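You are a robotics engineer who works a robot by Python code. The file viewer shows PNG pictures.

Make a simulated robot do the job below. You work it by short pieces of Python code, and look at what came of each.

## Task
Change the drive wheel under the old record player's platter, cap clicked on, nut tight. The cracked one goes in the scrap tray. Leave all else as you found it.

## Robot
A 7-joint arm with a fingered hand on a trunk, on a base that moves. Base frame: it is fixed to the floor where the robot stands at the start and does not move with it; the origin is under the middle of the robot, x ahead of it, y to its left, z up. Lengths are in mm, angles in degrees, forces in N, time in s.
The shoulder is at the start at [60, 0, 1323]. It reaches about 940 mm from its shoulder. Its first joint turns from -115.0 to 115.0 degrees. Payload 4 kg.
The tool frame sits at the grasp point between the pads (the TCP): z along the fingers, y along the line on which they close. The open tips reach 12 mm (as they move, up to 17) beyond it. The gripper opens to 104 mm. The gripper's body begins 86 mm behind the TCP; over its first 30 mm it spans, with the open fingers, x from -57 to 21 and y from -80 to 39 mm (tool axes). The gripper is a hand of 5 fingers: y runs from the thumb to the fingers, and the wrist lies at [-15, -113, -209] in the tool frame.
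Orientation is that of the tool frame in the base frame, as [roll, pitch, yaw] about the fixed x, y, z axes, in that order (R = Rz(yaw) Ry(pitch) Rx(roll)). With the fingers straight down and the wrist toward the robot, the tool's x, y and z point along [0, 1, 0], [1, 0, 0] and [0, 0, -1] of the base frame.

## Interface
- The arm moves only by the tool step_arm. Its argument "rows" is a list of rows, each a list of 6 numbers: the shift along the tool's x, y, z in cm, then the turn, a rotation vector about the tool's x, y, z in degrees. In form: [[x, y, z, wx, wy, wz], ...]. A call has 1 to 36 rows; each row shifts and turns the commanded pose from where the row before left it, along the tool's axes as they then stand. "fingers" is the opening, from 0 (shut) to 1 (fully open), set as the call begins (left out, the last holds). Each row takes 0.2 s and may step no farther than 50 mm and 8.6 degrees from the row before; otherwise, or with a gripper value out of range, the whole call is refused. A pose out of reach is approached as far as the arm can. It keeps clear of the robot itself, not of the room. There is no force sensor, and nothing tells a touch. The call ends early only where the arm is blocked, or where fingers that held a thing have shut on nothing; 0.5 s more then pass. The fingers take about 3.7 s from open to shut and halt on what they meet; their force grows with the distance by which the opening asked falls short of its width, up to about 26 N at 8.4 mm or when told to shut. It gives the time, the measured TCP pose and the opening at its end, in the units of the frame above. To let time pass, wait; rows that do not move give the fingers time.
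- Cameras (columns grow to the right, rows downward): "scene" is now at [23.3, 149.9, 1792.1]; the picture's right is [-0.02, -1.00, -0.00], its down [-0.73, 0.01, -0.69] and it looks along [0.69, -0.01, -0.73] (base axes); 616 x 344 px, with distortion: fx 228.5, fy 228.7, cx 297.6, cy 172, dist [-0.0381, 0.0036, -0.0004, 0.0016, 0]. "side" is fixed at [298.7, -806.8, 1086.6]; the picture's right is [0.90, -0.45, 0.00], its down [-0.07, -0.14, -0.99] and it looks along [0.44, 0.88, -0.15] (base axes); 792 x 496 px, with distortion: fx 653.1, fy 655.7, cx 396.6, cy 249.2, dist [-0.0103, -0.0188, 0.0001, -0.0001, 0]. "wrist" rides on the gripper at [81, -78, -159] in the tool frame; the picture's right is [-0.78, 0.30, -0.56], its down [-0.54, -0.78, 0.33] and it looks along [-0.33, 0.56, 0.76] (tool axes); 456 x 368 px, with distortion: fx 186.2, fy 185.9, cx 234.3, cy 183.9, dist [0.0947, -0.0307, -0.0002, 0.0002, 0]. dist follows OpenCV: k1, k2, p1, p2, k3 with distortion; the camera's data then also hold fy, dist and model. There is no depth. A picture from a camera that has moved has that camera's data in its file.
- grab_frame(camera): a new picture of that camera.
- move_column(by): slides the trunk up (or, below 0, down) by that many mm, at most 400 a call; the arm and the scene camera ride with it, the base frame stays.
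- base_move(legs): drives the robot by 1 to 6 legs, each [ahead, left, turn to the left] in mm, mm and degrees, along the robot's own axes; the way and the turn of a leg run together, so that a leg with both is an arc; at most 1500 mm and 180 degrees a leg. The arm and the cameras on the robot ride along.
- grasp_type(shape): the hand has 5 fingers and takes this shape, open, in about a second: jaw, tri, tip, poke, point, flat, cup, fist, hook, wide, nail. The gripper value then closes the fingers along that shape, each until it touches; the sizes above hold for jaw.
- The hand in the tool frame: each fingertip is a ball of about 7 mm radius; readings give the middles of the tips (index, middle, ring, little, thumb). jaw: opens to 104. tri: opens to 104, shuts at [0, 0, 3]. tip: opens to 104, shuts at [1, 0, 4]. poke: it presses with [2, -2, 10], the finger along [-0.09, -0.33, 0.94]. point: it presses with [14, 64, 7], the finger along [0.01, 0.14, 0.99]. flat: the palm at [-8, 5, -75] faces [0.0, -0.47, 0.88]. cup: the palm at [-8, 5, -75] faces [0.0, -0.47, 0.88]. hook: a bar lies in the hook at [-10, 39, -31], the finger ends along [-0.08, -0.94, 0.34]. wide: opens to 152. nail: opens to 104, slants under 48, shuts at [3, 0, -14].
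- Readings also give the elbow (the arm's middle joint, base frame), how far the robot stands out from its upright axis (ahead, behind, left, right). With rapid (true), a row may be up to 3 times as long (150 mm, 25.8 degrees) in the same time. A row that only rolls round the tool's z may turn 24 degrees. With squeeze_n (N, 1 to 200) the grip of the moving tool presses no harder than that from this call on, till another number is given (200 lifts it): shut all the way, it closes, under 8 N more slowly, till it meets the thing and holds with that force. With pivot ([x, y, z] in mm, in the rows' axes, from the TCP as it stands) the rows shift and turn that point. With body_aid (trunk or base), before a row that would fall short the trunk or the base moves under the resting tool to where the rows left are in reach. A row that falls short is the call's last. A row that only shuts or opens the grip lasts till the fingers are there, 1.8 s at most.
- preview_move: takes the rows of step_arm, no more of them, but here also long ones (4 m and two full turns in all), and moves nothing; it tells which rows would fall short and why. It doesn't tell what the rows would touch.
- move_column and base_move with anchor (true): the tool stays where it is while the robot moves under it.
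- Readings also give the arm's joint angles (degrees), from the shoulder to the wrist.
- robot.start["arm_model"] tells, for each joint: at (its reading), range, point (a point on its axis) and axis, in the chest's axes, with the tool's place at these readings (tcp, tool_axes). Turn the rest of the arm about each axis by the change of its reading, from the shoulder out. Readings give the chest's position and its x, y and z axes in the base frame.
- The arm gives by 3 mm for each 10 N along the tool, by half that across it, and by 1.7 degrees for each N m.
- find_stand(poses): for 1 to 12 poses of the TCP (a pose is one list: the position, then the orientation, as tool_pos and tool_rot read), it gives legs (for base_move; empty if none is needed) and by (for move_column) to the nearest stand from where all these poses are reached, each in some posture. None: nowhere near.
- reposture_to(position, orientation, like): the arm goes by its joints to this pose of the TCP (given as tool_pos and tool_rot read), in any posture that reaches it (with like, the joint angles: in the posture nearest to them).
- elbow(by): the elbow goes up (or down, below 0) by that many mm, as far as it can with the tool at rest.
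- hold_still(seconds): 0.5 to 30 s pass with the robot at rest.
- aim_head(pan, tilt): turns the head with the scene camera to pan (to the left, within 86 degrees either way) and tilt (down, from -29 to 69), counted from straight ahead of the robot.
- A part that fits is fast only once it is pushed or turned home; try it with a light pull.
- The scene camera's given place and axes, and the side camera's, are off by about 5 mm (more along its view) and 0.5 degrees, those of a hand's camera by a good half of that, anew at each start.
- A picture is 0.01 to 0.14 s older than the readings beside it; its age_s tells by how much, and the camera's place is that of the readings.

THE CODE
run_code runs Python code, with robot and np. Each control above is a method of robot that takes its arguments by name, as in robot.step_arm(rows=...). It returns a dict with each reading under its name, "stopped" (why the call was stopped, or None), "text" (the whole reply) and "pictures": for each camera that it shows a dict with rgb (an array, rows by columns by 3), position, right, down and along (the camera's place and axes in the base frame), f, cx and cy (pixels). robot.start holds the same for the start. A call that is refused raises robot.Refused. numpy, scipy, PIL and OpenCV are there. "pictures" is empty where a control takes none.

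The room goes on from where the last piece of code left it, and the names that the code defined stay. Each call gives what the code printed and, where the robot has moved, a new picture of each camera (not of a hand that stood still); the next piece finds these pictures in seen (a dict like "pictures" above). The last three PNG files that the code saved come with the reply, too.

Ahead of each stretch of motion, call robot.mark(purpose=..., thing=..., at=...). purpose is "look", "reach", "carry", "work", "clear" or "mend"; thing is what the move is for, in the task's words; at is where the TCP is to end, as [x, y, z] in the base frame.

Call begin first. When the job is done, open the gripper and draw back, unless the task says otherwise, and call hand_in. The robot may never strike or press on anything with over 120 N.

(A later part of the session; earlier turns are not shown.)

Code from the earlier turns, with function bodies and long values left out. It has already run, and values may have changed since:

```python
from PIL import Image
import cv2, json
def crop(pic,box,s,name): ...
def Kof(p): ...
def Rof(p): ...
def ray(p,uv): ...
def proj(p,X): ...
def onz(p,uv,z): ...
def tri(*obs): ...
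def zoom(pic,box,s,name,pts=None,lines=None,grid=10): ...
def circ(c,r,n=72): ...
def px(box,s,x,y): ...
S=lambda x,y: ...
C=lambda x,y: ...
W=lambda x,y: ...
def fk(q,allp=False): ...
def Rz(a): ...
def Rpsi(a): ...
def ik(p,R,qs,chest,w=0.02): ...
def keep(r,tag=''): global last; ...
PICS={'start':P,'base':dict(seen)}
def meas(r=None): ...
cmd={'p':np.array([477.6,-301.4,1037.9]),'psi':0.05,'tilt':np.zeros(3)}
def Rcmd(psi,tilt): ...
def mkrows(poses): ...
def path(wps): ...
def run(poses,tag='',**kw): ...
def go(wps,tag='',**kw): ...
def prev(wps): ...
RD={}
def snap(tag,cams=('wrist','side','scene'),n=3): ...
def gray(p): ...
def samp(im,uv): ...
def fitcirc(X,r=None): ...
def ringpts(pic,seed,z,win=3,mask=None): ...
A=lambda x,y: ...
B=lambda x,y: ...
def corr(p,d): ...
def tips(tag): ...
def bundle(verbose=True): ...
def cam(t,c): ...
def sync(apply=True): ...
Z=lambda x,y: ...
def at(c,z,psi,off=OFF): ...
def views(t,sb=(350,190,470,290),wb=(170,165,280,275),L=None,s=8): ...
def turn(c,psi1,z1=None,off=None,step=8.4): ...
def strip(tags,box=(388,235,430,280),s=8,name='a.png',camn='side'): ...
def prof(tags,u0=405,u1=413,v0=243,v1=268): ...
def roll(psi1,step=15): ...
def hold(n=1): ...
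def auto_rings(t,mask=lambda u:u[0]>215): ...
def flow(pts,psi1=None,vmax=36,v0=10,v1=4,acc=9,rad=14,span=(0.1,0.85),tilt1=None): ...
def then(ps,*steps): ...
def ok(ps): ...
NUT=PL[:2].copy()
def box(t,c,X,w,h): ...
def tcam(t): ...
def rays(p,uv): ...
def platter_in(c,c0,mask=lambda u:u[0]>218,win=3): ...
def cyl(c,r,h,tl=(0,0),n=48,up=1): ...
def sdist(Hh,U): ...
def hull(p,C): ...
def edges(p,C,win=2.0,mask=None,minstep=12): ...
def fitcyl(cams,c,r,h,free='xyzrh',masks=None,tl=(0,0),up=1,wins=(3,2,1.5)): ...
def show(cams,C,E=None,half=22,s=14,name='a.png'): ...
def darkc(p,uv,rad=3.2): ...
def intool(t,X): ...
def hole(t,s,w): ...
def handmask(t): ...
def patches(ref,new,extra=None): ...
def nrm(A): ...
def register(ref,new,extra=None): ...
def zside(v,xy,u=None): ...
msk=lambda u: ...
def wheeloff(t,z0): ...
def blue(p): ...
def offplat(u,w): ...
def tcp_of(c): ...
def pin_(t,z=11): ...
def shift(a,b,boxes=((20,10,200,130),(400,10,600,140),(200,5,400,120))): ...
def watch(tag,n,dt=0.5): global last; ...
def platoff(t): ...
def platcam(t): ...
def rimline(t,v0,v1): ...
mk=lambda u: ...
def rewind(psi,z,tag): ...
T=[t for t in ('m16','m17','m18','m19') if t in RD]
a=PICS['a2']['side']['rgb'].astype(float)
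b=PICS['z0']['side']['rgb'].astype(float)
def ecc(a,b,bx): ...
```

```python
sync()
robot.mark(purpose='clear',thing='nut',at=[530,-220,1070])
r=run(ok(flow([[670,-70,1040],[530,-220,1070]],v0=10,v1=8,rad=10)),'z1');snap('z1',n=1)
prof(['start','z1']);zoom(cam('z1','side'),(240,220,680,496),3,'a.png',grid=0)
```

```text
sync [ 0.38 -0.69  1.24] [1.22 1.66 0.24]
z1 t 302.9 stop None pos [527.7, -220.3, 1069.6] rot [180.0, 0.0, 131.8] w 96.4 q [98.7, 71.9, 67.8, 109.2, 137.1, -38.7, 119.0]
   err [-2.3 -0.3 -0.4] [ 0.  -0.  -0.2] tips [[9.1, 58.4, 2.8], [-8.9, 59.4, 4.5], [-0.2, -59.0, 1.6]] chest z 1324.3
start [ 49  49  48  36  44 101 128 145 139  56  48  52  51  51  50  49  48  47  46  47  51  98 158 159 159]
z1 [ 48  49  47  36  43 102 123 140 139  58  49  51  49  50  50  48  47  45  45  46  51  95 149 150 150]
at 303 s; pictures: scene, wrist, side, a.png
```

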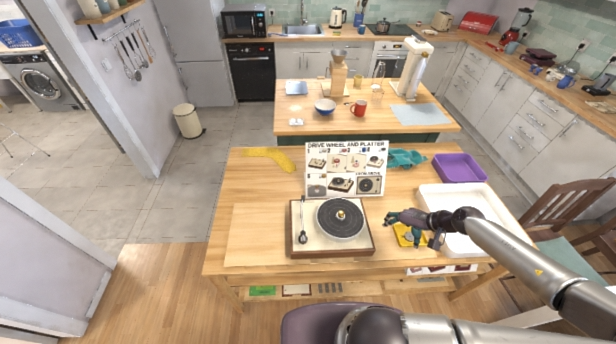

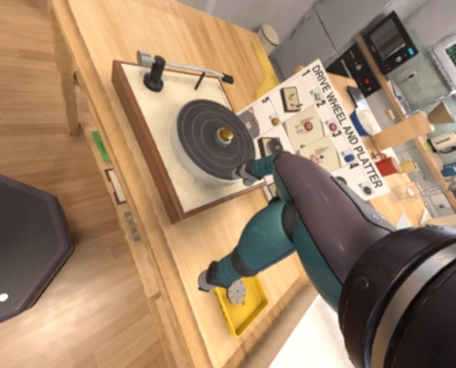

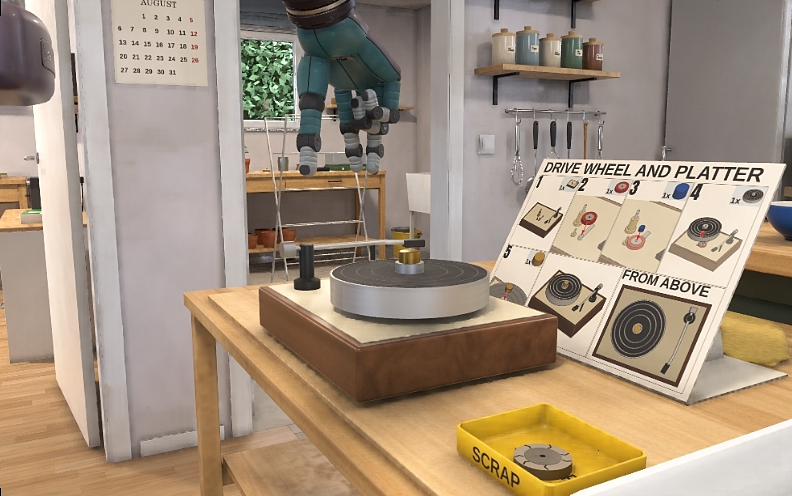

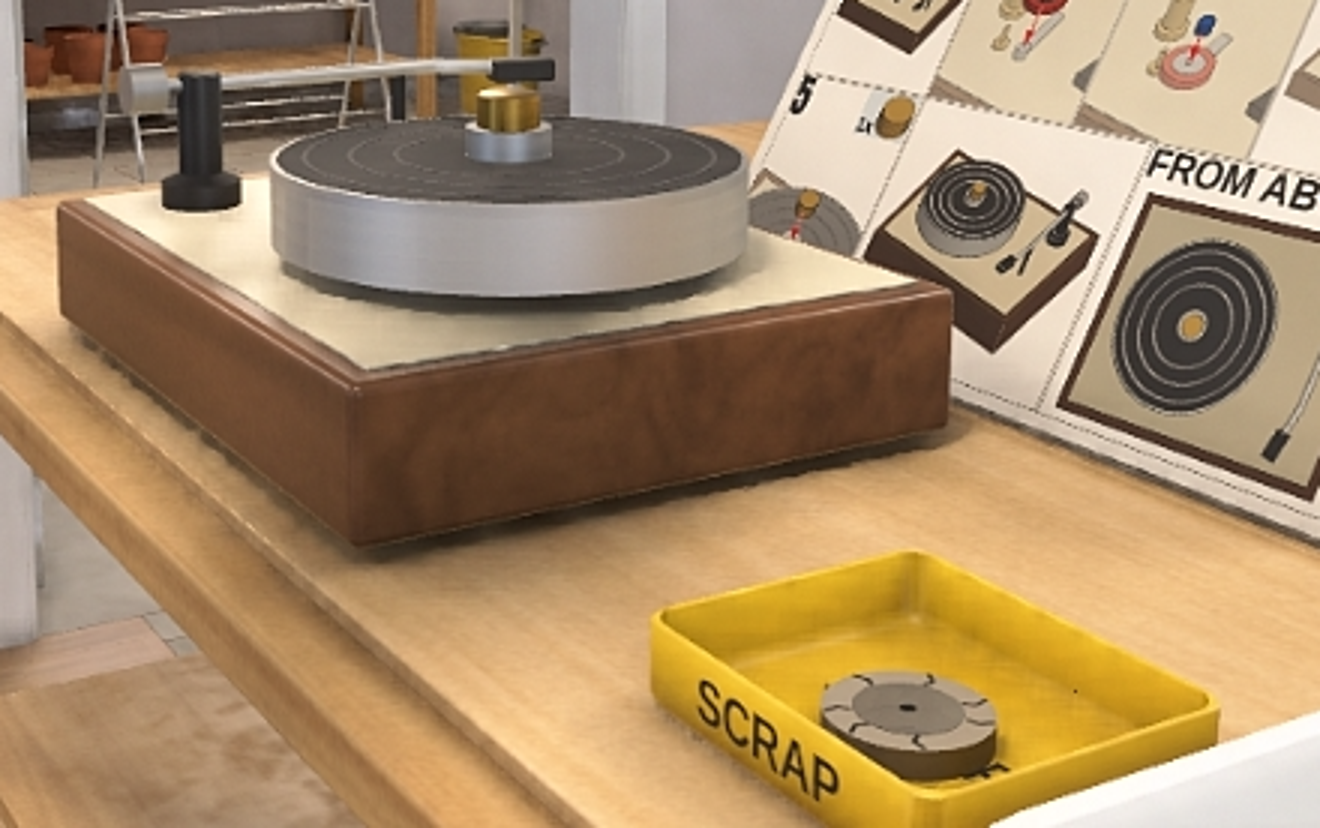

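Request:
hand_in()

```text
Handed in.
```

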